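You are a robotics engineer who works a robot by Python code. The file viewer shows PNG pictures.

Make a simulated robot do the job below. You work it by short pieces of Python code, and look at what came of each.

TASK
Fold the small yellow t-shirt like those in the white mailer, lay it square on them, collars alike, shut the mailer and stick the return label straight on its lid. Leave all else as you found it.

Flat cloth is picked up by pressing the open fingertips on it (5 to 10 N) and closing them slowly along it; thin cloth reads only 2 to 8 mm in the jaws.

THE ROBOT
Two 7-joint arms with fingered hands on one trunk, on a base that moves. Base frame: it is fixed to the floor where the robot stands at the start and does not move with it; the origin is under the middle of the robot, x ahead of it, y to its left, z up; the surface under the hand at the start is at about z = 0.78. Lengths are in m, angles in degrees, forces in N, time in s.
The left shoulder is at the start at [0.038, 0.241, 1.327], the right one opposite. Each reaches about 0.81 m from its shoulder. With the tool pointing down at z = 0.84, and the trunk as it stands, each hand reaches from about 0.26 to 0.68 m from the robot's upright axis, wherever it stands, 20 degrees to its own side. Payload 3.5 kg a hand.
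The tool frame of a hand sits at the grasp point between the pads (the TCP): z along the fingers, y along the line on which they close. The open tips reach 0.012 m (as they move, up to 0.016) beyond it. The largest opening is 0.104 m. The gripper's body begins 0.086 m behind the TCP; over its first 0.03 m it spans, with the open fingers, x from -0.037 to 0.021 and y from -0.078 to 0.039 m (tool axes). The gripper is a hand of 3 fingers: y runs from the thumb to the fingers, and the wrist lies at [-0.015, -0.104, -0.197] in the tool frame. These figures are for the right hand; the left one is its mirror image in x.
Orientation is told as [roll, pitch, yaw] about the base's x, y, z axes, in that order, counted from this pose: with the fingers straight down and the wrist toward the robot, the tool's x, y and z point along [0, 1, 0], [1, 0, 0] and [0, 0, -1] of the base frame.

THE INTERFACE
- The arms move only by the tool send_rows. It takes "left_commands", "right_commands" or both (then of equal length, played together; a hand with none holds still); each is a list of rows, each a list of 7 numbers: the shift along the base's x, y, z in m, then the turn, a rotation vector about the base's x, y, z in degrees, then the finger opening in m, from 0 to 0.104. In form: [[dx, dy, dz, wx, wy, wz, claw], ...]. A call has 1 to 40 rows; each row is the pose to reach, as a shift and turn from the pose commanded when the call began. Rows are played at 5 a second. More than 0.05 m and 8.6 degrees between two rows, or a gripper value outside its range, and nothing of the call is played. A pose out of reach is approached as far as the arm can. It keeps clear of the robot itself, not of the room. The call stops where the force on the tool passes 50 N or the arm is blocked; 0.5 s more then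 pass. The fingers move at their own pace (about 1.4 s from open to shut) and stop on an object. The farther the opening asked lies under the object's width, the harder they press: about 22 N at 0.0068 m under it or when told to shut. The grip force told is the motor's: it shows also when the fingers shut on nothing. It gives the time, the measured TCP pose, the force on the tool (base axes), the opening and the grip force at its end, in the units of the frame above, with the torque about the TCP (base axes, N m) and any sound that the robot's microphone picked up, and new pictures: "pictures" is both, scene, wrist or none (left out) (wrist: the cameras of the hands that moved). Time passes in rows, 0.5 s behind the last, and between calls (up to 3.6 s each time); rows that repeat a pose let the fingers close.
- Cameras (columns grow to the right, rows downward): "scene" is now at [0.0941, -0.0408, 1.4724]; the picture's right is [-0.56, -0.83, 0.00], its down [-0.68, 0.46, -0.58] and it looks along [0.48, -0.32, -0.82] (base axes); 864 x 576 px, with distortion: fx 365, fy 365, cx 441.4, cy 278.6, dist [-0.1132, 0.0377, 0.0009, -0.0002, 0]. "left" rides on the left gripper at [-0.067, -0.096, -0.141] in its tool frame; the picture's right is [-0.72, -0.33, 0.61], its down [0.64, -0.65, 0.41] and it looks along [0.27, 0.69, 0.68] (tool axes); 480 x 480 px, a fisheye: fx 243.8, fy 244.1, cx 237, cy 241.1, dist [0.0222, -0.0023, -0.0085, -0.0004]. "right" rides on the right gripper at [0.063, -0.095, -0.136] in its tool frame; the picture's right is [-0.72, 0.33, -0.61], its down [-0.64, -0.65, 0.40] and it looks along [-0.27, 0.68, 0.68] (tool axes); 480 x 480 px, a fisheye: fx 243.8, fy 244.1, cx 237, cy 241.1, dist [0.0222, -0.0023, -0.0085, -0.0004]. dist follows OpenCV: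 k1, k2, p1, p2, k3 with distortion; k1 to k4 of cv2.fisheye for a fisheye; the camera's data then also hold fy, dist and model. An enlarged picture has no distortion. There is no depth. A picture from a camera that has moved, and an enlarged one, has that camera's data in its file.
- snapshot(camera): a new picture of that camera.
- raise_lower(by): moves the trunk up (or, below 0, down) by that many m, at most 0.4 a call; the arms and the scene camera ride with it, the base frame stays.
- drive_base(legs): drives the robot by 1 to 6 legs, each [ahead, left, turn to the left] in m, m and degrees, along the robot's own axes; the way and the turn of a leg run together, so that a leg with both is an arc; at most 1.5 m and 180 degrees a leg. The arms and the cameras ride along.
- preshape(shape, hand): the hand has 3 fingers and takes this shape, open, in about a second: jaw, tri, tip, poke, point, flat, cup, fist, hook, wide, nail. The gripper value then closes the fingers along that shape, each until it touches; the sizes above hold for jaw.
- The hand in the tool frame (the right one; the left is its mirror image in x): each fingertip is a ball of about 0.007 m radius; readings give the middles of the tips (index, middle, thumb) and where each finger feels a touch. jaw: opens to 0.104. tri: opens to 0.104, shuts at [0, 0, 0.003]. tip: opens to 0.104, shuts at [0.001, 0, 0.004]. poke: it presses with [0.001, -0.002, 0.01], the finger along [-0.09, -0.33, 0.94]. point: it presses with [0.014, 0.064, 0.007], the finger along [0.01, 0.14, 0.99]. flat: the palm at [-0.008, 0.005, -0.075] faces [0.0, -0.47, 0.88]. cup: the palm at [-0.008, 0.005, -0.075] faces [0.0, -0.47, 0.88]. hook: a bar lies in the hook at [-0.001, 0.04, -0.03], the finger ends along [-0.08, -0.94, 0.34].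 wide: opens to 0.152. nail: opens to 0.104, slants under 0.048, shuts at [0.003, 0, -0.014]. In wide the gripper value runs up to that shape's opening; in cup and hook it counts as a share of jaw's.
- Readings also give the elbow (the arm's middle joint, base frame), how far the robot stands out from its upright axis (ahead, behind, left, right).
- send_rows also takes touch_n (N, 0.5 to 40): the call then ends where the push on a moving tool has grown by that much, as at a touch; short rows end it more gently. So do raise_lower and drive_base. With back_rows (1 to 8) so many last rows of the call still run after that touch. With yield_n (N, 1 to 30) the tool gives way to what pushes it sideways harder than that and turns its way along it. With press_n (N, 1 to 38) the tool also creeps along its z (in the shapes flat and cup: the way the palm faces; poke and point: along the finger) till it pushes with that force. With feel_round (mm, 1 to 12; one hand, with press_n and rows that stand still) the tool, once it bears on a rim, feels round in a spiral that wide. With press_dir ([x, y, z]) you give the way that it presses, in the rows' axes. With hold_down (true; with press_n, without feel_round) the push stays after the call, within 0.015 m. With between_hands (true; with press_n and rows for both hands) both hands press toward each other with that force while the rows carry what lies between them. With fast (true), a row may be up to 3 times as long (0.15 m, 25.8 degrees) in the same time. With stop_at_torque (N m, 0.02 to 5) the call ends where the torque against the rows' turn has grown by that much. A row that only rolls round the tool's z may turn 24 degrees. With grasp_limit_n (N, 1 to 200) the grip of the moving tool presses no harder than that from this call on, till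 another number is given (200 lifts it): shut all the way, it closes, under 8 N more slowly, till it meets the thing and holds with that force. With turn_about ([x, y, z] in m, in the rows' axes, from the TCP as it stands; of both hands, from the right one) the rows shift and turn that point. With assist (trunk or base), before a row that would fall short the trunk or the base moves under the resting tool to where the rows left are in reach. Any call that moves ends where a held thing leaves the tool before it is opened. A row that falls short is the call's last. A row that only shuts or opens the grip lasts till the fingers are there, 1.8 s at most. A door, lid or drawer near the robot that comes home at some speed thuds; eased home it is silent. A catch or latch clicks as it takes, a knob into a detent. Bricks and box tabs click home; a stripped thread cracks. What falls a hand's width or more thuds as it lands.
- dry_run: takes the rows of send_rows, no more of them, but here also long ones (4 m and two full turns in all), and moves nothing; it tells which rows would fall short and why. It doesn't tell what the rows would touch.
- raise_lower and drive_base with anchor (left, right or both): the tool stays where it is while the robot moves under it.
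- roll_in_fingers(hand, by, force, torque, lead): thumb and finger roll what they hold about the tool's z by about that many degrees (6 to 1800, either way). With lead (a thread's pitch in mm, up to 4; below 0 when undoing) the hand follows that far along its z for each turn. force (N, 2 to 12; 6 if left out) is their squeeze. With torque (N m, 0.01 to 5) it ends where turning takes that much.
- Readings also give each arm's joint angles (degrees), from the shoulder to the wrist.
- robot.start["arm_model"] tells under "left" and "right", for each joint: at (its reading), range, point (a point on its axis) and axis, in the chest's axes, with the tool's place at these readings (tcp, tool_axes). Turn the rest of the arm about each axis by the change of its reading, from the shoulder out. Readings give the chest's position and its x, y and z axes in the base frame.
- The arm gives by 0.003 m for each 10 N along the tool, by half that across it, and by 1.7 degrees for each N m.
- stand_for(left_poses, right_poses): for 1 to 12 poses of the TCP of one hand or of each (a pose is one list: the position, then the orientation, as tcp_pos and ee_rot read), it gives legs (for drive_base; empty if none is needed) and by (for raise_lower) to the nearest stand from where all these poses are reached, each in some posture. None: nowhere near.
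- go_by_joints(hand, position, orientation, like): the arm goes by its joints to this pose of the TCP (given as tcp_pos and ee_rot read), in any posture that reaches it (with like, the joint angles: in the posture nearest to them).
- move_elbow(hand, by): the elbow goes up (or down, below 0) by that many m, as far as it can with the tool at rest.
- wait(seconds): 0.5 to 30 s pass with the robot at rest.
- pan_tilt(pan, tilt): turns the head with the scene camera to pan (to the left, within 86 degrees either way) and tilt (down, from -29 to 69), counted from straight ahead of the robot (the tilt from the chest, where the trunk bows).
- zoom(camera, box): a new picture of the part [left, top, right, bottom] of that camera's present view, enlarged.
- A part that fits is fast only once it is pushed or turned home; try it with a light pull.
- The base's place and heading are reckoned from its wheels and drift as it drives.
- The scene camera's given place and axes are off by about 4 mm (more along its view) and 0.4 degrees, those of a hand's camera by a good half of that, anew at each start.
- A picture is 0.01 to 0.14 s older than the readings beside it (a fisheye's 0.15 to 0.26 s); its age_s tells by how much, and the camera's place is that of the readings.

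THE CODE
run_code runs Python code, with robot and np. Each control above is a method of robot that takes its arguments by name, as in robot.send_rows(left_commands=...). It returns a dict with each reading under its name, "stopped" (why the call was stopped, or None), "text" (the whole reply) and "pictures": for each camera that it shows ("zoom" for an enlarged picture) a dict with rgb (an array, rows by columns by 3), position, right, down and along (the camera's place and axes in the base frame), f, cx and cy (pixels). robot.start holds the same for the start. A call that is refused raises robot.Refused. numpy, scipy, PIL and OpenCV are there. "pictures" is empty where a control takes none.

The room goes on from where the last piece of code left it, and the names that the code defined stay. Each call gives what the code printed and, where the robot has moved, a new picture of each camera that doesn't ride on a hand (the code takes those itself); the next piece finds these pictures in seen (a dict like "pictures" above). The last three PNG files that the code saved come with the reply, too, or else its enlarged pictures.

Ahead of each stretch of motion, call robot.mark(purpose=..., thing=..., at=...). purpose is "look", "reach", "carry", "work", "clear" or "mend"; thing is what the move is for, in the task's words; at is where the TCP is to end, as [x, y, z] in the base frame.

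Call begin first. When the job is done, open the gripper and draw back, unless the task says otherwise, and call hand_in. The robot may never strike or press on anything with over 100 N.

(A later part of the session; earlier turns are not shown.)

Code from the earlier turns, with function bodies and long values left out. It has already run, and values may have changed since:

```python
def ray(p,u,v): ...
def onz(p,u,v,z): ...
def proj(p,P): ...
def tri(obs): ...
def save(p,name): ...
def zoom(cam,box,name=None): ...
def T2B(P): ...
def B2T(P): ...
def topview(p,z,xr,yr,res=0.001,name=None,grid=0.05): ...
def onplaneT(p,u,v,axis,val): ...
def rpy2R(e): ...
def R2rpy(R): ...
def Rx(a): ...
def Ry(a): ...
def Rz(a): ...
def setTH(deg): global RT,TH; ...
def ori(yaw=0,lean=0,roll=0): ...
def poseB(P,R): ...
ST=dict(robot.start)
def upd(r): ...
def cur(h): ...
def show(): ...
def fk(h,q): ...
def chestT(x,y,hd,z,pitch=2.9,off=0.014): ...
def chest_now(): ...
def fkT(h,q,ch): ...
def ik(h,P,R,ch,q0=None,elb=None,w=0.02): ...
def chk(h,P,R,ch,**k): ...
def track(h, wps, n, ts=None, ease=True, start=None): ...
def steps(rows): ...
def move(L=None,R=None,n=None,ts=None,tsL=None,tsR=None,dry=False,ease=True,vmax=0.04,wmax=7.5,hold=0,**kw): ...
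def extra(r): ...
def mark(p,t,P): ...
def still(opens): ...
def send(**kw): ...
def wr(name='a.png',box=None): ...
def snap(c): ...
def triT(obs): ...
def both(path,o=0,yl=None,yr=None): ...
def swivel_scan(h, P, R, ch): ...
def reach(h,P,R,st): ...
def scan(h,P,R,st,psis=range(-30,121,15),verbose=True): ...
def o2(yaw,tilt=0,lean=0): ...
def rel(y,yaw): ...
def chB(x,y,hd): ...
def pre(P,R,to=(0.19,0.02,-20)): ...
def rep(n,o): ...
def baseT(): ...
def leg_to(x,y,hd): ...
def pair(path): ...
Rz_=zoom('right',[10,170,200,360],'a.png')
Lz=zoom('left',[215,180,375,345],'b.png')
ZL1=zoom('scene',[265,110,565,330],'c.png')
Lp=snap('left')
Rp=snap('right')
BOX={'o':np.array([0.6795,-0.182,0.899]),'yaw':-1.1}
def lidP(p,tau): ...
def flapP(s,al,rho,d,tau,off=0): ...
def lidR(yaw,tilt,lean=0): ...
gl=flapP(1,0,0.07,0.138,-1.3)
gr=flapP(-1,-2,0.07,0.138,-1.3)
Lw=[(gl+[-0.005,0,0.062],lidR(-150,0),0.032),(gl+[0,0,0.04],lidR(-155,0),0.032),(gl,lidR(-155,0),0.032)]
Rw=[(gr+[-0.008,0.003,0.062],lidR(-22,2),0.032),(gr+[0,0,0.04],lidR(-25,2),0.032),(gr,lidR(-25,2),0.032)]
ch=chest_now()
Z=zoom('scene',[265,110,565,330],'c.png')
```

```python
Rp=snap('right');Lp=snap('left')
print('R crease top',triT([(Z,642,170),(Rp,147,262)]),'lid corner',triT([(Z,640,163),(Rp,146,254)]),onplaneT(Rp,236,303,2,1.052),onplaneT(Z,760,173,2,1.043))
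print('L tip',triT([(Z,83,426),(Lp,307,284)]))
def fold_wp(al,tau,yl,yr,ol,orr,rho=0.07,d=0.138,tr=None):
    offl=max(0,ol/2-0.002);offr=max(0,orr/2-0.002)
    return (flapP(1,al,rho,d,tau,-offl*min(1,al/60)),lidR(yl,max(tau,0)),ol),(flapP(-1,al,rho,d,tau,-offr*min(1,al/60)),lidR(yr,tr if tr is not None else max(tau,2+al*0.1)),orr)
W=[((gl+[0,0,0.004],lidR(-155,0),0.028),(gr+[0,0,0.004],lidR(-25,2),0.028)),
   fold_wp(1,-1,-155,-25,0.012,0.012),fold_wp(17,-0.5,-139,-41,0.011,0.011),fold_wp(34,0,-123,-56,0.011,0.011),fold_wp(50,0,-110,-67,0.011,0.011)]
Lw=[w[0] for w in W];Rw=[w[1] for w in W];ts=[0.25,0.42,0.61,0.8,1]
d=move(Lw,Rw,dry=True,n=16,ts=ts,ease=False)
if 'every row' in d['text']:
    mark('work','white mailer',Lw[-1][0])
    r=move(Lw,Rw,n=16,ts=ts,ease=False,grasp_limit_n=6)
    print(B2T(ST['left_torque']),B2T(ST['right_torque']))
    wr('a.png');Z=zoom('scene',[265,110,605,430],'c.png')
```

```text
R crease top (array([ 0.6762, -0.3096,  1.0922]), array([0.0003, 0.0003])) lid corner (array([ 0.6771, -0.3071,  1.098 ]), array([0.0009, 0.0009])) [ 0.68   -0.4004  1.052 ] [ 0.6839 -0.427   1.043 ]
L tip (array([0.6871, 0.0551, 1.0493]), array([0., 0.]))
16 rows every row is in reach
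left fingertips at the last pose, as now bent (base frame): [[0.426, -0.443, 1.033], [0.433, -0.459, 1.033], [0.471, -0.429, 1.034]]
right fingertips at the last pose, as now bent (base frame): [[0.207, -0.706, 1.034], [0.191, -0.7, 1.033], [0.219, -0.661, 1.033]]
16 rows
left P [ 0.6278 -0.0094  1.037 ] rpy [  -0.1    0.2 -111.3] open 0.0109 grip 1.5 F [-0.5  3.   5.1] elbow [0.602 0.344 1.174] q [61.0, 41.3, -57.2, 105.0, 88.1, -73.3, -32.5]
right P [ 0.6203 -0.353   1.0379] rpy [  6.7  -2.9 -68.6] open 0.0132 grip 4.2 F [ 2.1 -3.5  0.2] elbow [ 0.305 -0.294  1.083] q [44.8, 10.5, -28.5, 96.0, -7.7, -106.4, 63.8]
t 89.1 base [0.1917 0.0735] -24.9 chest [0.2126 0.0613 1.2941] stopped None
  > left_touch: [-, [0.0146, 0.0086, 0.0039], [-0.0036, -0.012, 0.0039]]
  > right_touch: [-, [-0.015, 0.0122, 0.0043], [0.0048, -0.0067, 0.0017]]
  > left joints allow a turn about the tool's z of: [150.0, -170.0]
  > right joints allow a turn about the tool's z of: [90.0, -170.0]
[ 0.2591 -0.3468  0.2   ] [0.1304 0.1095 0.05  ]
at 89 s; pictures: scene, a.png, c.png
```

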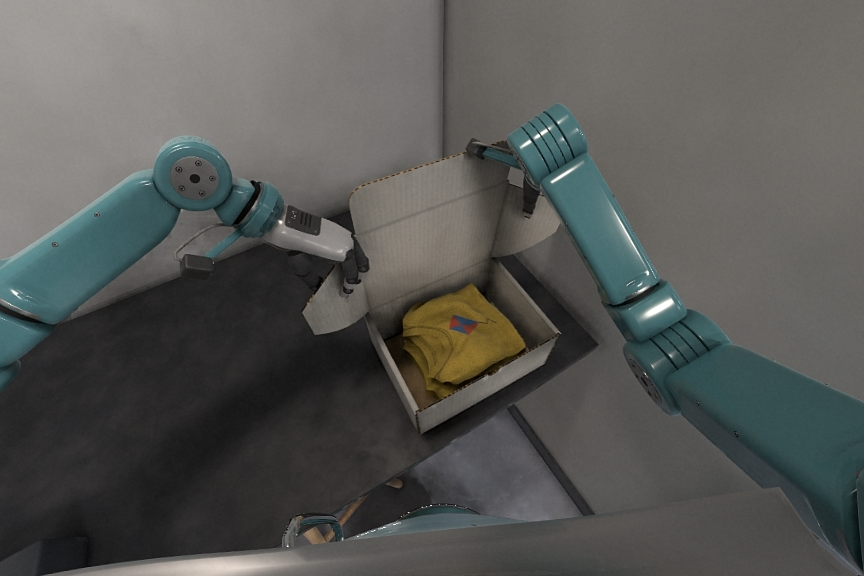

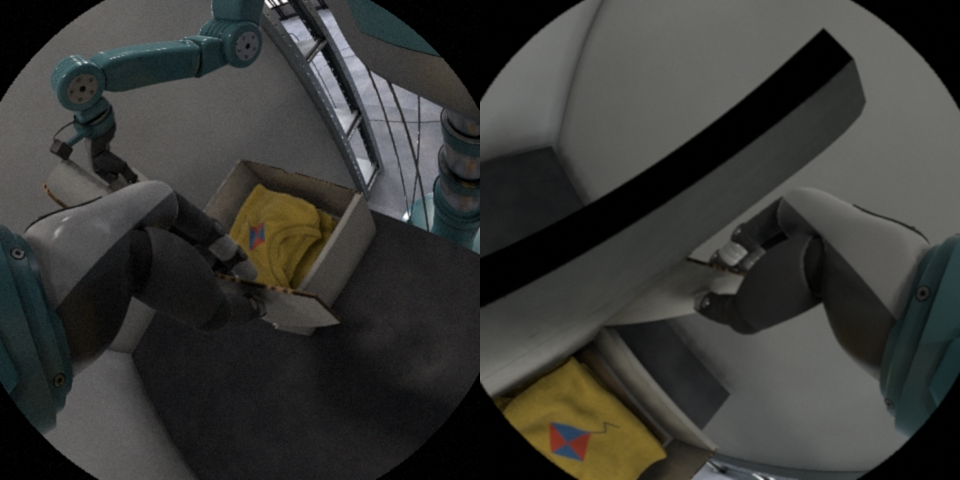

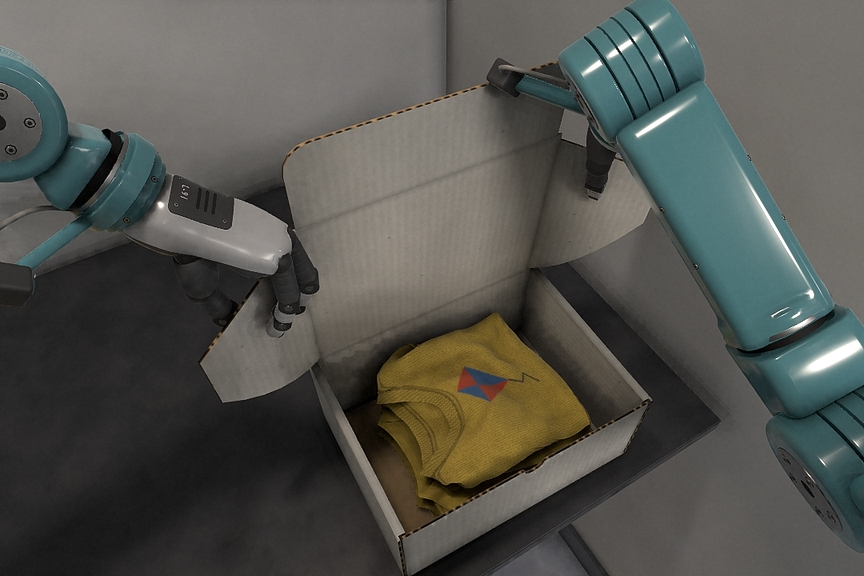

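```python
Zb=zoom('scene',[350,230,580,440],'a.png');Zt=zoom('scene',[440,120,580,260],'b.png')
Lp=snap('left');Rp=snap('right')
Lz=zoom('left',[20,120,200,260],'c.png')
print('FL',triT([(Z,398,535),(Lp,362,193)]),'FR',triT([(Z,652,400),(Lp,242,160),(Rp,237,451)]))
print('FL',onplaneT(Z,398,535,2,0.899),'FR',onplaneT(Z,652,400,2,0.899),'BL',onplaneT(Z,312,366,2,0.899),'BR',onplaneT(Z,533,270,2,0.899))
print('L tip top',triT([(Z,199,363),(Lp,318,296)]),'bot',triT([(Z,223,403),(Lp,340,323)]))
print('R crease top',triT([(Z,561,139),(Rp,207,260)]))
print('cam R',B2T(Rp['position']))
```

```text
FL (array([ 0.4636, -0.0387,  0.9028]), array([0.0001, 0.0001])) FR (array([ 0.4566, -0.3118,  0.9   ]), array([0.0034, 0.0029, 0.0032]))
FL [ 0.4648 -0.0391  0.899 ] FR [ 0.4549 -0.3152  0.899 ] BL [ 0.6597 -0.0425  0.899 ] BR [ 0.6525 -0.3126  0.899 ]
L tip top (array([0.6049, 0.0453, 1.0465]), array([0.0004, 0.0004])) bot (array([0.613 , 0.0442, 0.9744]), array([0.0006, 0.0006]))
R crease top (array([ 0.6415, -0.3086,  1.0893]), array([0.001, 0.001]))
cam R [ 0.6304 -0.2392  1.1721]
at 89 s; pictures: a.png, b.png, c.png
```

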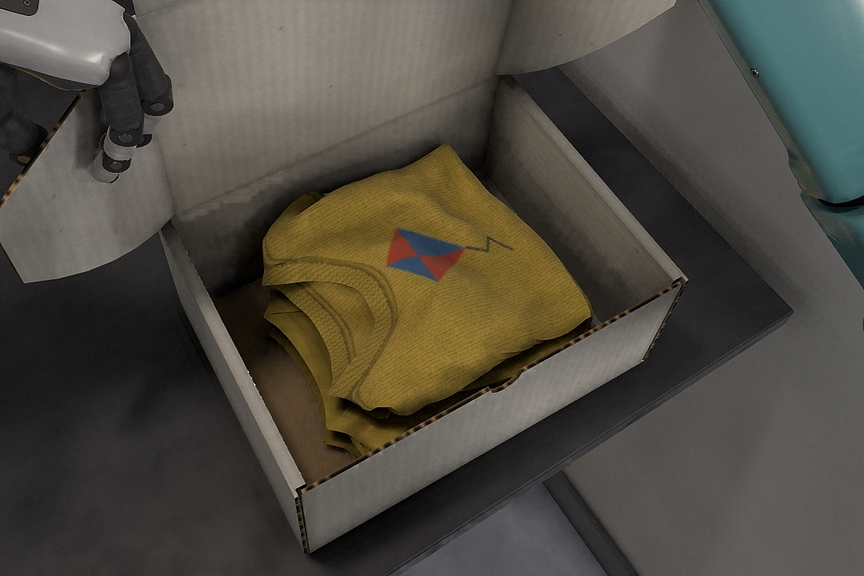

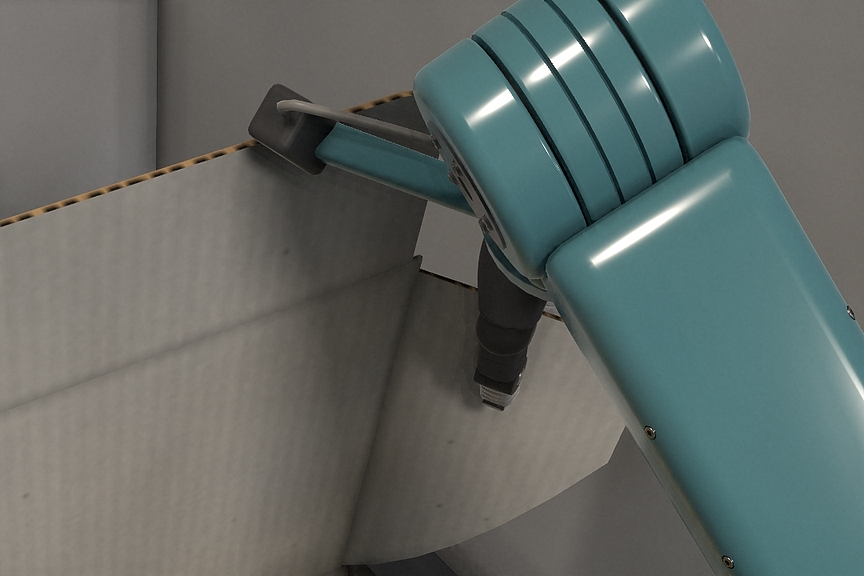

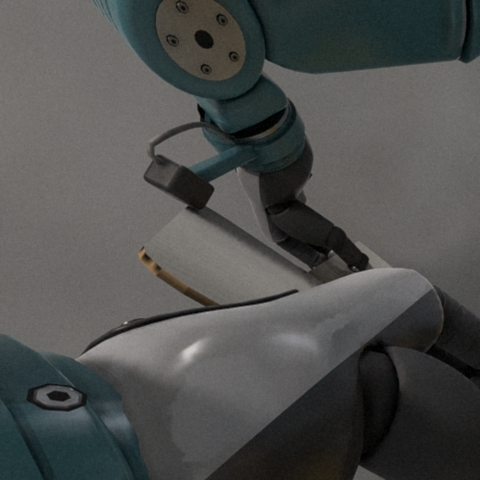

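```python
BOX={'o':np.array([0.670,-0.181,0.899]),'yaw':-1.5}
def pin(al,tau,yl,yr,o,tr,rho=0.052,d=0.138,tl=None):
    return (flapP(1,al,rho,d,tau),lidR(yl,tl if tl is not None else max(tau,0)),o),(flapP(-1,al,rho,d,tau),lidR(yr,tr),o)
W=[pin(50,1.2,-109,-68,0.005,10),pin(72,0,-103,-74,0.0,14)]
Lw=[w[0] for w in W];Rw=[w[1] for w in W]
print([w[0] for w in Lw],[w[0] for w in Rw])
d=move(Lw,Rw,dry=True,n=8)
if 'every row' in d['text']:
    mark('work','white mailer',Lw[-1][0])
    r=move(Lw,Rw,n=8,ease=False,grasp_limit_n=12)
    print(B2T(ST['left_torque']),B2T(ST['right_torque']))
    wr('a.png');Z=zoom('scene',[265,110,605,450],'c.png')
```

```text
[array([ 0.6315, -0.0185,  1.0361]), array([ 0.6243, -0.0357,  1.037 ])] [array([ 0.6231, -0.3413,  1.0361]), array([ 0.6168, -0.3237,  1.037 ])]
8 rows every row is in reach
left fingertips at the last pose, as now bent (base frame): [[0.418, -0.455, 1.034], [0.423, -0.472, 1.033], [0.443, -0.447, 1.034]]
right fingertips at the last pose, as now bent (base frame): [[0.229, -0.67, 1.035], [0.211, -0.669, 1.03], [0.234, -0.649, 1.034]]
8 rows
left P [ 0.624  -0.0361  1.0376] rpy [   0.2    0.1 -104.4] open 0.0066 grip 11.9 F [-0.7  2.4  5.2] elbow [0.605 0.327 1.17 ] q [61.6, 38.1, -58.5, 105.9, 81.2, -71.1, -21.9]
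right P [ 0.6166 -0.3237  1.0379] rpy [ 13.4  -3.8 -76.3] open 0.0092 grip 12.0 F [ 0.8 -4.2  0.9] elbow [ 0.3   -0.271  1.067] q [40.8, 7.0, -29.6, 101.1, -14.7, -108.5, 73.3]
t 91.3 base [0.1917 0.0735] -24.9 chest [0.2123 0.0612 1.2941] stopped None
  > left_touch: [[-0.0039, -0.001, 0.0019], [0.0115, 0.0003, 0.0026], [-0.0015, -0.0041, 0.0028]]
  > right_touch: [[0.0054, 0.0021, 0.002], [-0.0115, 0.0038, 0.0015], [0.0004, 0.0005, 0.0006]]
  > left joints allow a turn about the tool's z of: [160.0, -170.0]
  > right joints allow a turn about the tool's z of: [50.0, -250.0]
[ 0.3455 -0.2926  0.24  ] [ 0.0181  0.141  -0.09  ]
at 91 s; pictures: scene, a.png, c.png
```

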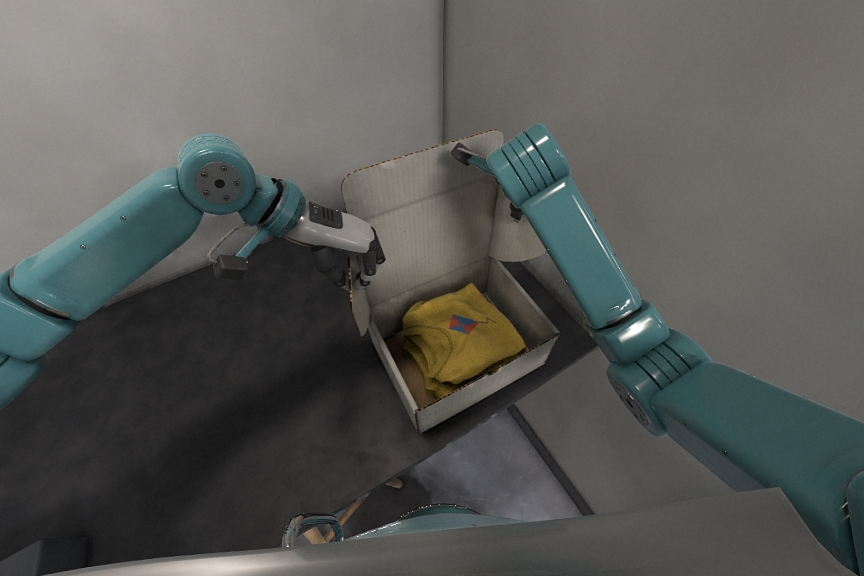

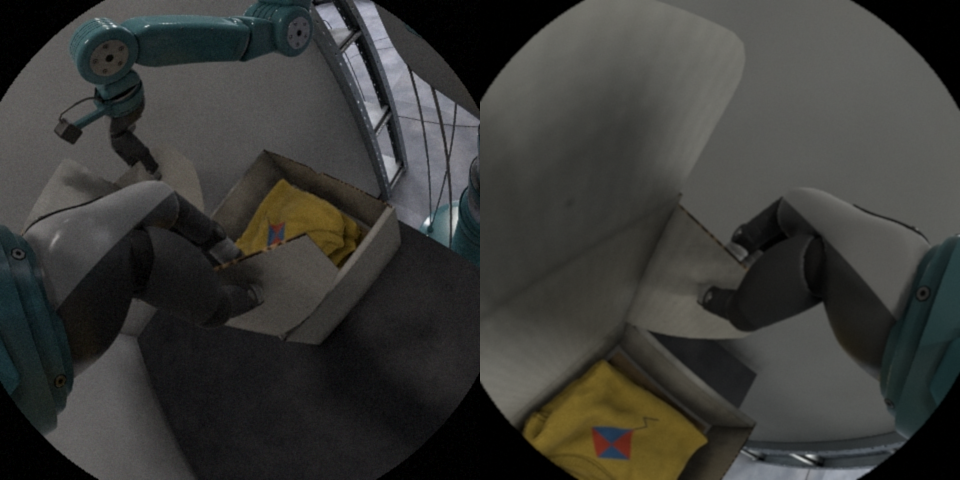

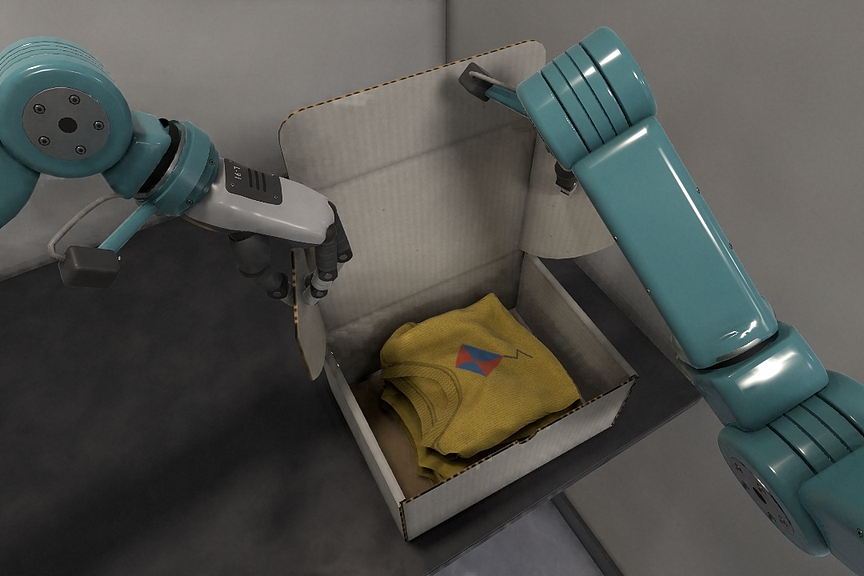

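```python
Lp=snap('left');Rp=snap('right')
Zt=zoom('scene',[320,230,420,350],'b.png')
print('FL',triT([(Z,400,502),(Lp,392,203)]),'FR',triT([(Z,637,377),(Lp,265,151),(Rp,275,425)]))
print('BR',triT([(Z,527,253),(Rp,150,326)]),'BL',triT([(Z,327,355),(Lp,283,338)]))
print('L tip top',triT([(Z,297,338),(Lp,306,234)]),'bot',triT([(Z,314,380),(Lp,340,268)]))
print('R crease top',onplaneT(Rp,200,203,1,-0.309), triT([(Lp,136,162),(Rp,200,203)]))
print('R tip',triT([(Lp,183,152),(Rp,200,203)]))
print('top edge',onplaneT(Z,300,110,1,-0.073),onplaneT(Z,530,41,1,-0.289))
```

```text
FL (array([ 0.4624, -0.0392,  0.9086]), array([0.0009, 0.0009])) FR (array([ 0.4565, -0.3111,  0.9   ]), array([0.0027, 0.0027, 0.003 ]))
BR (array([ 0.6532, -0.3105,  0.8997]), array([0.0025, 0.0025])) BL (array([ 0.6734, -0.055 ,  0.8656]), array([0.0104, 0.0104]))
L tip top (array([ 0.571 , -0.0135,  1.0513]), array([0.0004, 0.0004])) bot (array([ 0.5699, -0.0142,  0.983 ]), array([0.0008, 0.0008]))
R crease top [ 0.6631 -0.309   1.0909] (array([ 0.636 , -0.2903,  1.0976]), array([0.0219, 0.0219]))
R tip (array([ 0.6063, -0.2509,  1.0933]), array([0.0555, 0.0555]))
top edge [ 0.6385 -0.073   1.1992] [ 0.6671 -0.289   1.1739]
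at 91 s; pictures: b.png
```

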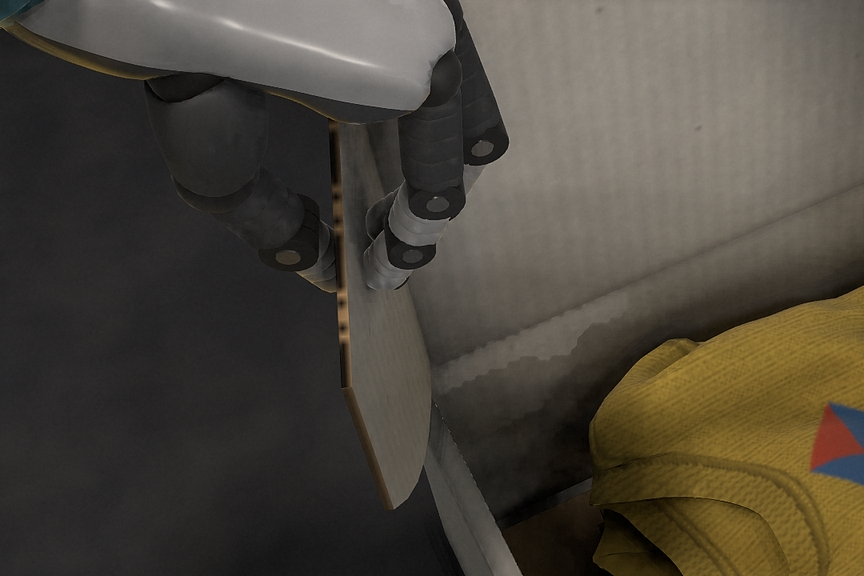

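```python
BOX={'o':np.array([0.660,-0.181,0.899]),'yaw':-2.0}
def flapP(s,al,rho,d,tau,off=0):
    a=np.radians(al)
    return lidP([-rho*np.sin(a)+off*np.cos(a),s*(0.126+rho*np.cos(a)+off*np.sin(a)),d],tau)
print(flapP(1,68,0.052,0.1365,-3),cur('left')[0],flapP(-1,68,0.049,0.1365,-3),cur('right')[0])
def pin2(al,tau,yl,yr,tl,tr,dx=0):
    return (flapP(1,al,0.052,0.136,tau)+[dx,0,0],lidR(yl,tl),0),(flapP(-1,al,0.049,0.136,tau)+[dx,0,0],lidR(yr,tr),0)
W1=[pin2(83,-2,-92,-84,3,17),pin2(97,0,-80,-93,8,20)]
W2=[pin2(97,12,-80,-93,30,30,0.001),pin2(96,24,-82,-92,54,42,0.005),pin2(94,37,-86,-90,78,54,0.010)]
move([w[0] for w in W1+W2],[w[1] for w in W1+W2],dry=True,n=22)
Lw=[w[0] for w in W1];Rw=[w[1] for w in W1]
d=move(Lw,Rw,dry=True,n=7)
if 'every row' in d['text']:
    mark('work','white mailer',Lw[-1][0])
    r=move(Lw,Rw,n=7,ease=False,grasp_limit_n=12)
    wr('a.png');Z=zoom('scene',[300,160,580,440],'c.png')
```

```text
[ 0.6241 -0.0342  1.0378] [ 0.624  -0.0361  1.0376] [ 0.6168 -0.3239  1.0377] [ 0.6166 -0.3237  1.0379]
22 rows left hand would fall short: row 17, 18, 19, 20, 21, 22 (row 17: the arm would meet the robot's body; short by 0.006 m and 5.0 degrees; the last pose is in reach with the trunk moved by 0.05 m; with assist the robot looks for a place from which the rows are in reach)
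left fingertips at the last pose, as now bent (base frame): [[0.36, -0.422, 0.971], [0.361, -0.427, 0.987], [0.37, -0.414, 0.974]]
right fingertips at the last pose, as now bent (base frame): [[0.191, -0.601, 0.98], [0.182, -0.595, 0.967], [0.197, -0.588, 0.977]]
7 rows every row is in reach
left fingertips at the last pose, as now bent (base frame): [[0.398, -0.465, 1.032], [0.408, -0.478, 1.034], [0.409, -0.457, 1.032]]
right fingertips at the last pose, as now bent (base frame): [[0.237, -0.644, 1.033], [0.224, -0.634, 1.028], [0.243, -0.631, 1.033]]
7 rows
left P [ 0.6126 -0.0598  1.035 ] rpy [  7.8  -1.5 -82.2] open 0.0059 grip 12.3 F [-1.1  2.2  4.9] elbow [0.6   0.318 1.157] q [59.4, 35.9, -62.7, 119.3, 50.8, -71.9, 13.9]
right P [ 0.6076 -0.2996  1.035 ] rpy [ 20.1   0.7 -94.8] open 0.0076 grip 12.1 F [ 2.4 -3.7  2. ] elbow [ 0.308 -0.232  1.058] q [38.3, -0.4, -28.8, 100.6, -25.2, -115.0, 88.9]
t 93.3 base [0.1917 0.0735] -24.9 chest [0.2121 0.0613 1.2944] stopped None
  > left_touch: [[-0.0063, -0.001, 0.0016], [0.0115, 0.0006, 0.0018], [-0.001, -0.0035, 0.0015]]
  > right_touch: [[0.0062, 0.003, 0.0035], [-0.0114, 0.0023, 0.0035], [0.0004, -0.0012, 0.0008]]
  > left joints allow a turn about the tool's z of: [170.0, -70.0]
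  > right joints allow a turn about the tool's z of: [10.0, -290.0]
at 93 s; pictures: scene, a.png, c.png
```

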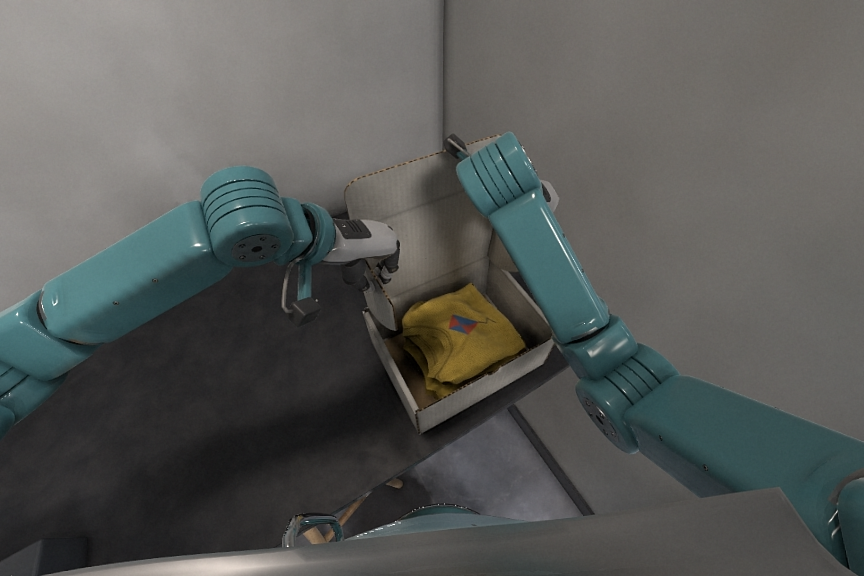

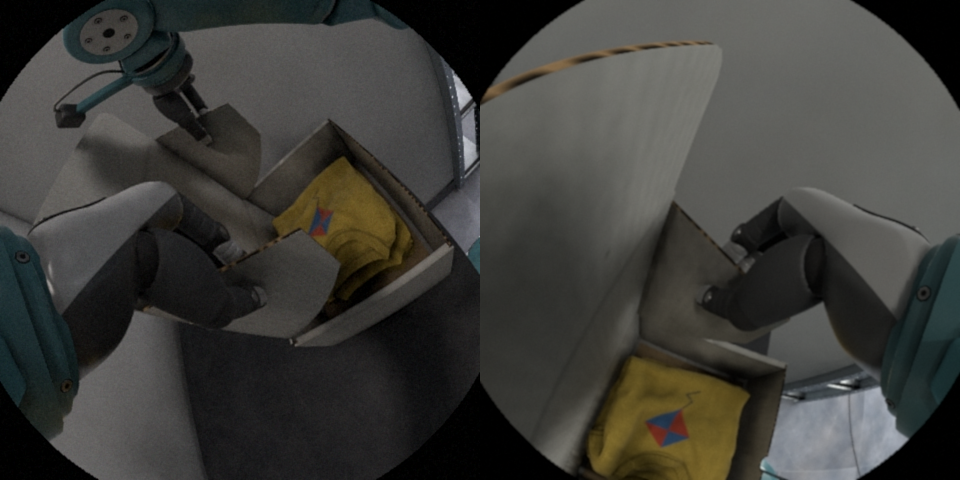

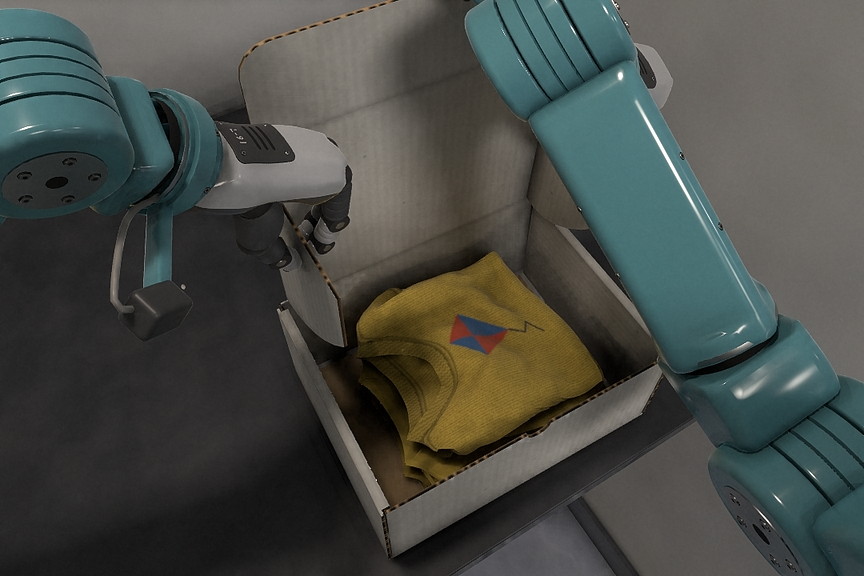

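```python
cD=chestT(0.10,0.05,-14,1.294,4.0,0.024)
w=W2[-1]
scan('left',w[0][0],w[0][1],cD,psis=range(-15,91,15));scan('right',w[1][0],w[1][1],cD,psis=range(-15,91,15))
scan('left',*cur('left'),cD,psis=range(-15,91,15));scan('right',*cur('right'),cD,psis=range(-15,91,15))
mark('work','white mailer',cur('left')[0])
r=upd(robot.drive_base(legs=[leg_to(0.10,0.05,-14)],anchor='both'));show();extra(r)
Z=zoom('scene',[380,130,640,380],'c.png');wr('a.png')
```

```text
left [ 0.5511 -0.0544  0.9764] d 0.38 wrist [0.36 0.06 1.02] psi [-15, 0, 15, 30, 45, 60, 75, 90]
     psi 15 elbow [0.24 0.31 1.  ] q [  7.  13. -49. 110. -45. -33. -25.]
right [ 0.5449 -0.2993  0.9782] d 0.36 wrist [ 0.38 -0.19  1.08] psi [-15, 0, 15, 30, 45, 60, 75]
     psi 15 elbow [ 0.12 -0.25  1.  ] q [  8.  11. -24. 114. -38. -77. 121.]
left [ 0.6126 -0.0598  1.035 ] d 0.45 wrist [0.59 0.05 1.23] psi [-15, 0, 15, 30, 45, 60, 75, 90]
     psi 15 elbow [0.41 0.21 1.08] q [ 45.  -1. -24.  90.  36. -92. -34.]
right [ 0.6076 -0.2996  1.035 ] d 0.46 wrist [ 0.53 -0.19  1.22] psi [-15, 0, 15, 60, 75, 90]
     psi 15 elbow [ 0.3  -0.24  1.08] q [  44.    1.  -22.   88.  -26. -112.   93.]
left P [ 0.6143 -0.0581  1.0351] rpy [  7.7  -1.2 -81.8] open 0.004 grip 12.1 F [-2.8  1.6  6.5] elbow [0.479 0.299 1.174] q [66.7, 23.2, -63.0, 90.3, 64.4, -65.4, -12.3]
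right P [ 0.6101 -0.2979  1.0354] rpy [ 20.3   0.8 -94.3] open 0.0066 grip 12.3 F [ 1.8 -3.2  3.1] elbow [ 0.296 -0.242  1.082] q [44.6, 0.9, -23.4, 87.8, -25.2, -111.6, 94.0]
t 95.9 base [0.0968 0.0482] -14.2 chest [0.1236 0.0428 1.2945] stopped None
  > left_touch: [[-0.0055, -0.0018, 0.003], [0.0117, -0.0005, 0.0021], [0.0006, -0.0032, 0.0023]]
  > right_touch: [[0.0059, 0.0018, 0.0028], -, [-0.0002, -0.0016, 0.001]]
at 96 s; pictures: scene, c.png, a.png
```

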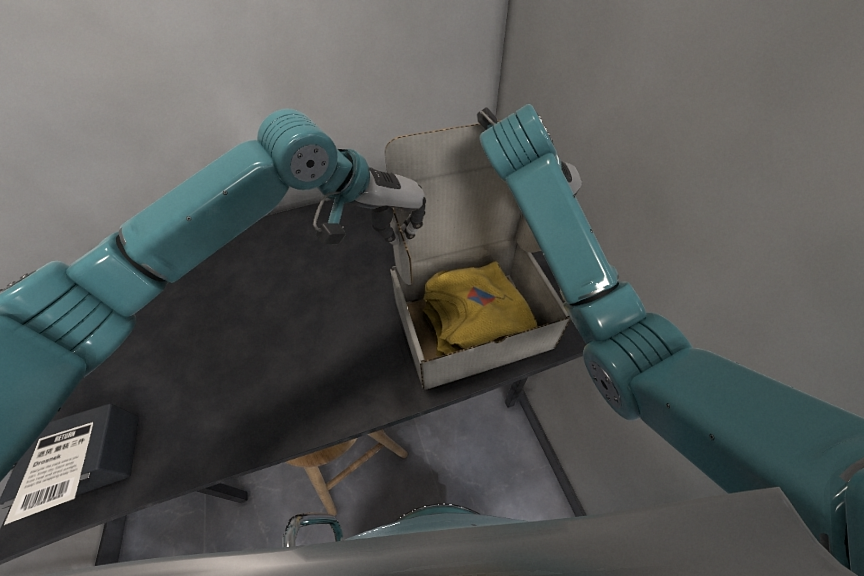

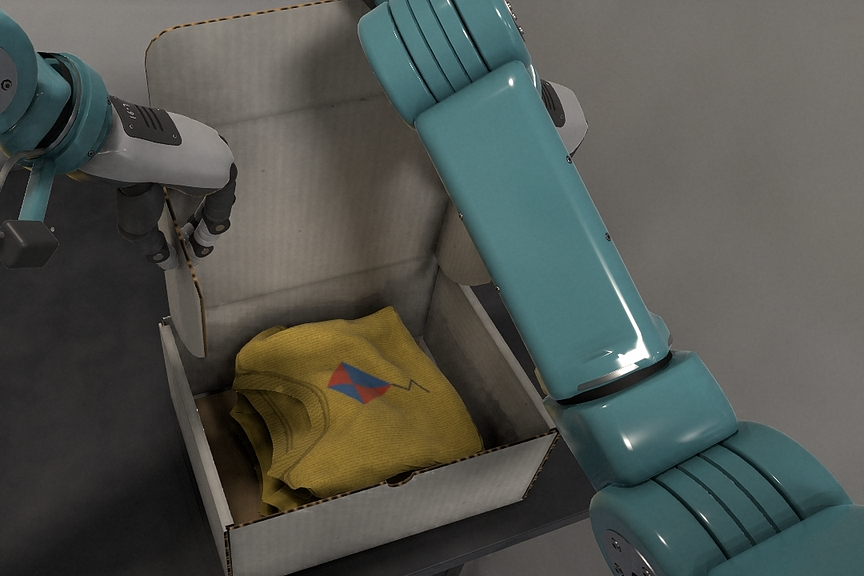

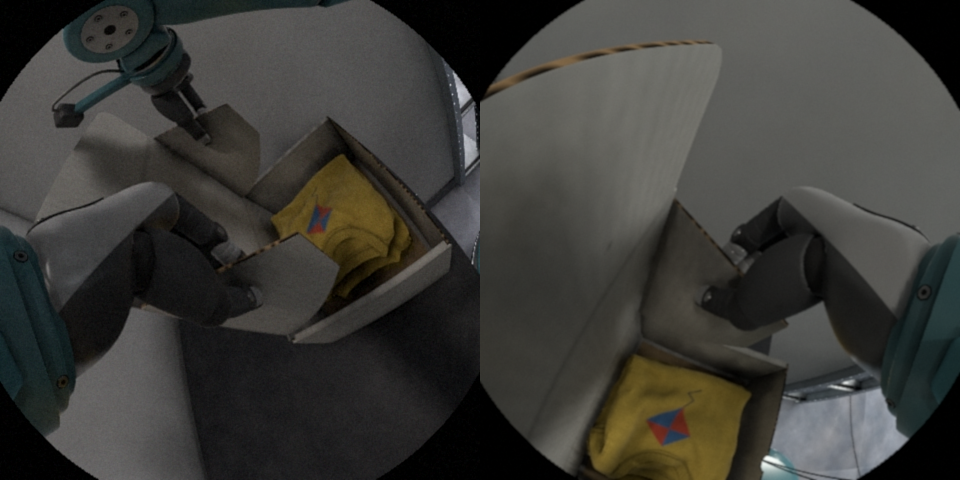

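```python
Lp=snap('left');Rp=snap('right')
print('FL',triT([(Z,225,527),(Lp,450,243)]),'FR',triT([(Z,559,429),(Lp,328,117),(Rp,307,364)]))
print('BL',triT([(Z,162,320),(Lp,291,338)]),'BR',triT([(Z,436,256),(Lp,247,196),(Rp,163,339)]))
print('L tip top',triT([(Z,202,298),(Lp,298,233)]),'bot',triT([(Z,204,357),(Lp,338,264)]))
print('R crease top',triT([(Lp,157,140),(Rp,196,200)]))
print('R tip',triT([(Lp,260,134),(Rp,308,327)]))
for n,p in dict(FL=(225,527),FR=(559,429),BL=(162,320),BR=(436,256)).items(): print(n,onplaneT(Z,*p,2,0.899))
```

```text
FL (array([ 0.4637, -0.0393,  0.9013]), array([0.0004, 0.0004])) FR (array([ 0.4585, -0.3146,  0.8987]), array([0.001 , 0.0016, 0.0016]))
BL (array([ 0.6659, -0.0458,  0.907 ]), array([0.0021, 0.0021])) BR (array([ 0.6445, -0.2824,  0.9219]), array([0.0114, 0.0026, 0.0094]))
L tip top (array([ 0.5573, -0.0592,  1.0454]), array([0.0006, 0.0006])) bot (array([ 0.5594, -0.0577,  0.9809]), array([0.0019, 0.0019]))
R crease top (array([ 0.6553, -0.3078,  1.0888]), array([0.0003, 0.0003]))
R tip (array([ 0.5429, -0.2987,  0.9931]), array([0.0206, 0.0206]))
FL [ 0.4647 -0.0391  0.899 ]
FR [ 0.4573 -0.3143  0.899 ]
BL [ 0.6707 -0.0451  0.899 ]
BR [ 0.6617 -0.3079  0.899 ]
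at 96 s; pictures: none, as the robot has not moved
```

```python
BOX={'o':np.array([0.663,-0.181,0.899]),'yaw':-1.4}
def pin2(al,tau,yl,yr,tl,tr,dx=0):
    return (flapP(1,al,0.052,0.1355,tau)+[dx,0,0],lidR(yl,tl),0),(flapP(-1,al,0.047,0.1355,tau)+[dx,0,0],lidR(yr,tr),0)
W2=[pin2(98,12,-80,-93,30,30,0.000),pin2(97,24,-82,-92,54,42,0.003),pin2(95,37,-85,-91,78,54,0.008)]
Lw=[w[0] for w in W2];Rw=[w[1] for w in W2]
d=move(Lw,Rw,dry=True,n=14)
if 'every row' in d['text']:
    mark('work','white mailer',Lw[-1][0])
    r=move(Lw,Rw,n=14,grasp_limit_n=12)
    wr('a.png');Z=zoom('scene',[350,160,620,400],'c.png')
```

```text
14 rows every row is in reach
left fingertips at the last pose, as now bent (base frame): [[0.36, -0.423, 0.971], [0.362, -0.427, 0.986], [0.369, -0.415, 0.975]]
right fingertips at the last pose, as now bent (base frame): [[0.192, -0.604, 0.981], [0.185, -0.597, 0.969], [0.199, -0.592, 0.979]]
14 rows
left P [ 0.5496 -0.0567  0.9772] rpy [ 77.9  -5.  -90.3] open 0.0023 grip 12.1 F [-1.5  1.9  5.1] elbow [0.388 0.329 1.061] q [39.0, 25.1, -87.3, 109.8, -47.7, -60.4, 10.9]
right P [ 0.5484 -0.3012  0.9804] rpy [ 54.    0.9 -92.4] open 0.0059 grip 11.6 F [ 2.2 -1.2  0.8] elbow [ 0.128 -0.268  1.003] q [10.8, 13.8, -26.8, 113.8, -36.2, -80.0, 123.9]
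t 99.1 base [0.0967 0.0482] -14.2 chest [0.1234 0.0427 1.2947] stopped None
  > left_touch: [[-0.0045, -0.0027, 0.002], [0.0123, -0.0016, 0.0033], [0.0003, -0.0051, 0.0026]]
  > right_touch: [[0.0066, 0.0023, 0.0031], [-0.0109, 0.0008, 0.003], [-0.0016, -0.0015, 0.0009]]
  > left joints allow a turn about the tool's z of: [120.0, -100.0]
  > right joints allow a turn about the tool's z of: [60.0, -200.0]
at 99 s; pictures: scene, a.png, c.png
```

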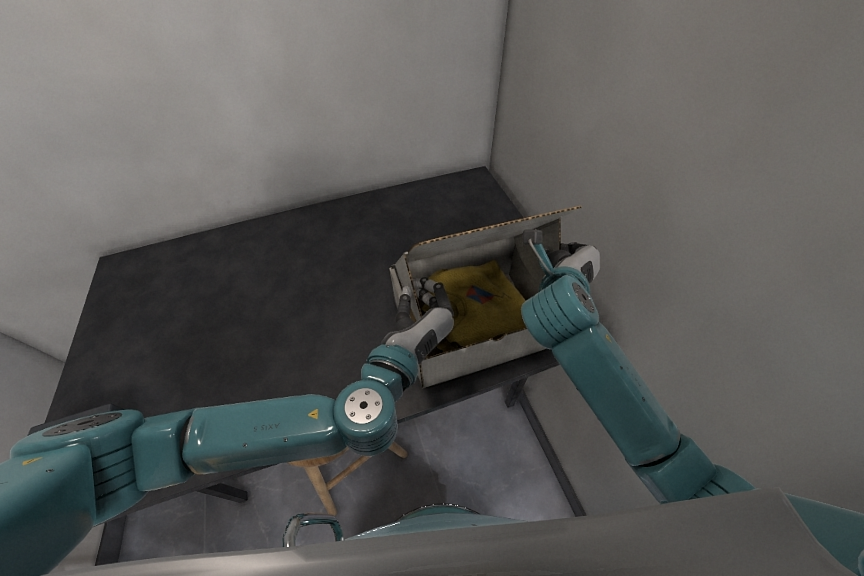

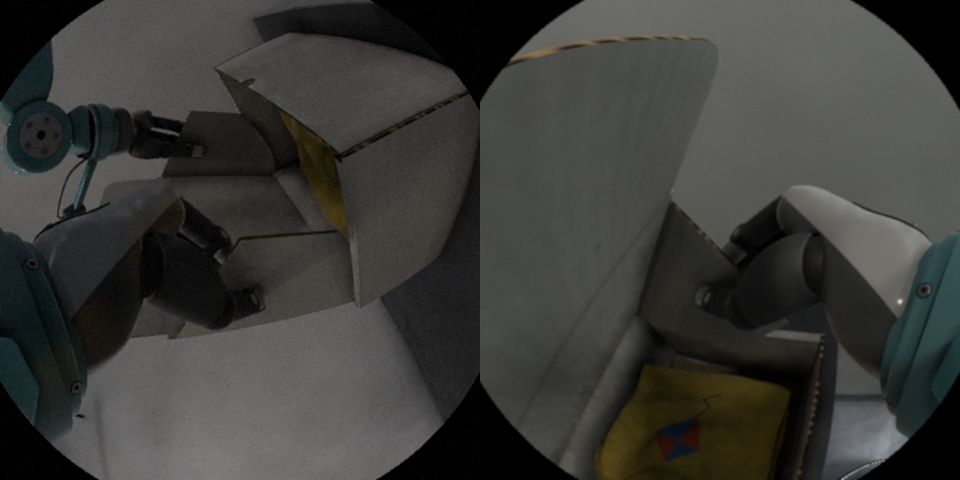

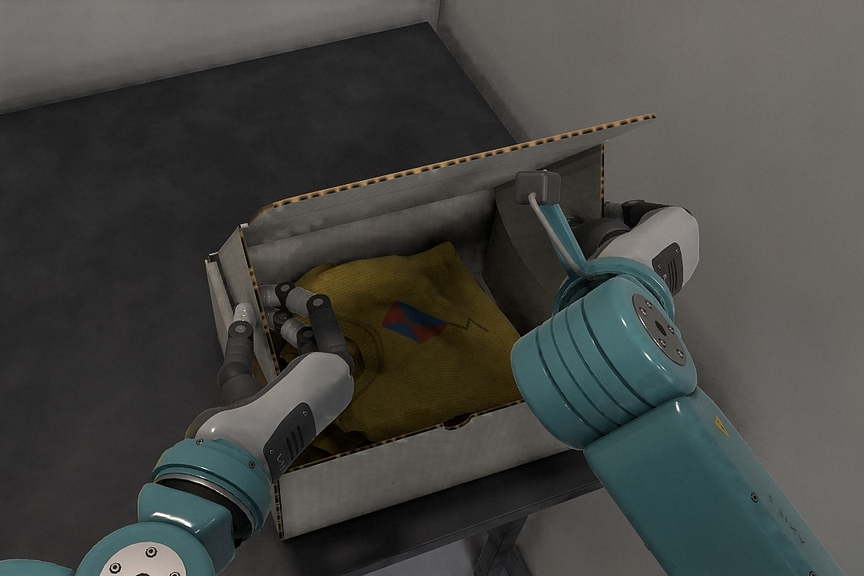

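```python
Lp=snap('left');Rp=snap('right')
print('crease L',triT([(Z,240,226),(Lp,168,338)]),'crease R',triT([(Z,604,142),(Rp,192,199),(Lp,163,177)]))
print('BL',triT([(Z,206,257),(Lp,359,306)]),'FLbot',onplaneT(Z,281,539,2,0.778),'FL',triT([(Z,273,472),(Lp,339,157)]),'FR',triT([(Lp,216,68),(Rp,345,335)]))
print('notch',onplaneT(Z,444,422,2,0.899),onplaneT(Z,470,416,2,0.899))
print('edge R',triT([(Z,652,116),(Rp,225,40)]))
print(lidP([0,0.126,0.197],37)+[0.008,0,0],lidP([0,-0.11,0.277],37)+[0.008,0,0])
```

```text
crease L (array([ 0.5563, -0.0517,  1.0584]), array([0.0001, 0.0001])) crease R (array([ 0.5561, -0.3073,  1.0509]), array([0.0008, 0.0007, 0.0002]))
BL (array([ 0.6753, -0.0441,  0.8978]), array([0.0017, 0.0017])) FLbot [ 0.4682 -0.0383  0.778 ] FL (array([ 0.4676, -0.0384,  0.9003]), array([0.001, 0.001])) FR (array([ 0.4613, -0.3152,  0.8973]), array([0., 0.]))
notch [ 0.4658 -0.1668  0.899 ] [ 0.464  -0.1868  0.899 ]
edge R (array([ 0.5073, -0.2877,  1.1213]), array([0.003, 0.003]))
[ 0.5556 -0.0521  1.0563] [ 0.5017 -0.2869  1.1202]
at 99 s; pictures: none, as the robot has not moved
```

```python
BOX={'o':np.array([0.669,-0.181,0.899]),'yaw':-1.3}
PRc,RRc=cur('right');PLc,RLc=cur('left')
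ax=RRc[:,2]
Rw=[(PRc-0.004*ax+[0,-0.002,0],RRc,0.022),(PRc-0.05*ax+[0,-0.002,0],RRc,0.024),([0.465,-0.285,1.035],lidR(-60,36),0.024),([0.45,-0.22,1.055],lidR(-5,0,15),0.024)]
RL2=lidR(-87,94)
Lw=[(PLc,RLc,0),(PLc,RLc,0),(PLc,lidR(-86,86),0),(PLc,RL2,0)]
ts=[0.12,0.28,0.58,1]
d=move(Lw,Rw,dry=True,n=19,ts=ts,ease=False)
if 'every row' in d['text']:
    mark('reach','white mailer',[0.45,-0.22,1.155])
    r=move(Lw,Rw,n=19,ts=ts,ease=False)
    wr('a.png');Z=zoom('scene',[350,160,620,400],'c.png')
```

```text
19 rows right hand would fall short: row 15, 16, 17, 18, 19 (row 15: joint 4 at its end (1 is at the shoulder); short by 0.008 m and 6.0 degrees; the last pose is in reach with the trunk moved by 0.05 m; with assist the robot looks for a place from which the rows are in reach)
left fingertips at the last pose, as now bent (base frame): [[0.361, -0.424, 0.971], [0.36, -0.425, 0.987], [0.371, -0.415, 0.977]]
right fingertips at the last pose, as now bent (base frame): [[0.185, -0.471, 1.052], [0.174, -0.482, 1.053], [0.172, -0.465, 1.05]]
at 99 s; pictures: scene
```

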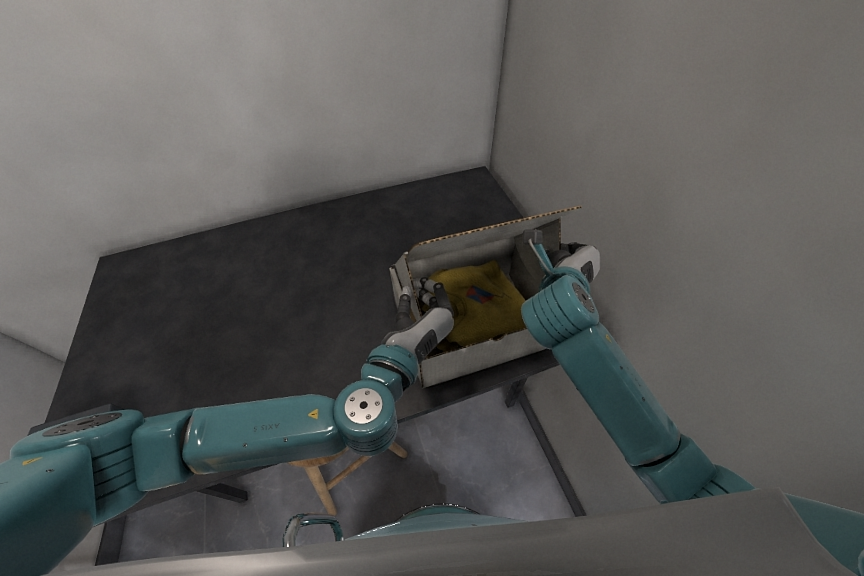

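```python
Rw=[(PRc-0.004*ax+[0,-0.002,0],RRc,0.022),(PRc-0.05*ax+[0,-0.002,0],RRc,0.024),([0.47,-0.285,1.015],lidR(-60,28),0.024),([0.46,-0.215,1.02],lidR(-8,0,8),0.024)]
d=move(Lw,Rw,dry=True,n=19,ts=ts,ease=False)
if 'every row' in d['text']:
    mark('reach','white mailer',[0.46,-0.215,1.15])
    r=move(Lw,Rw,n=19,ts=ts,ease=False)
    wr('a.png');Z=zoom('scene',[350,160,620,400],'c.png')
```

```text
19 rows every row is in reach
left fingertips at the last pose, as now bent (base frame): [[0.361, -0.424, 0.971], [0.36, -0.425, 0.987], [0.371, -0.415, 0.977]]
right fingertips at the last pose, as now bent (base frame): [[0.196, -0.474, 1.016], [0.184, -0.485, 1.017], [0.183, -0.467, 1.016]]
Traceback (most recent call last):
  File "code65", line 5, in <module>
    r=move(Lw,Rw,n=19,ts=ts,ease=False)
  File "code11", line 41, in move
    r=robot.send_rows(**a,**kw);upd(r);LAST['r']=r
Refused: row 9 steps farther than a row can; nothing moved
at 99 s; pictures: scene
```

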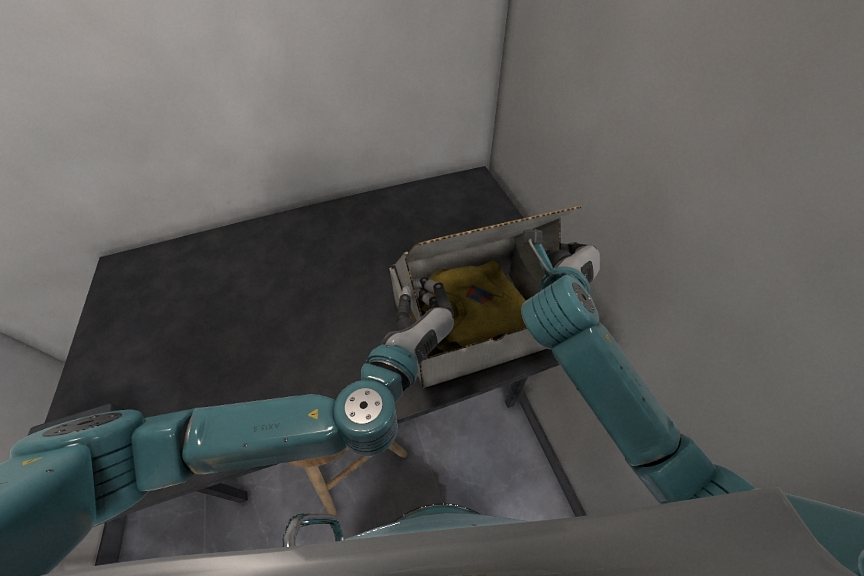

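```python
ts=[0.11,0.25,0.58,1]
r=move(Lw,Rw,ts=ts,ease=False,wmax=8.3)
wr('a.png');Z=zoom('scene',[350,160,620,400],'c.png')
```

```text
20 rows
left P [ 0.551  -0.0564  0.9762] rpy [ 93.8  -3.  -91.5] open 0.003 grip 12.3 F [-0.3  0.3  4.2] elbow [0.378 0.321 1.051] q [37.1, 23.0, -91.1, 100.0, -68.5, -61.4, 16.0]
right P [ 0.4608 -0.2136  1.0188] rpy [ 0.1 -8.  -8.8] open 0.0244 grip 0.2 F [ 0.3 -0.2  0.1] elbow [ 0.157 -0.389  1.073] q [27.0, 37.7, -38.7, 137.9, 14.7, -93.5, 48.7]
t 103.7 base [0.0967 0.0482] -14.2 chest [0.1234 0.0427 1.2947] stopped None
  > left_touch: [[-0.0061, -0.0021, 0.0025], [0.0109, -0.0009, 0.0035], [-0.0005, -0.0041, 0.0035]]
  > left joints allow a turn about the tool's z of: [120.0, -90.0]
  > right joints allow a turn about the tool's z of: [30.0, -250.0]
at 104 s; pictures: scene, a.png, c.png
```

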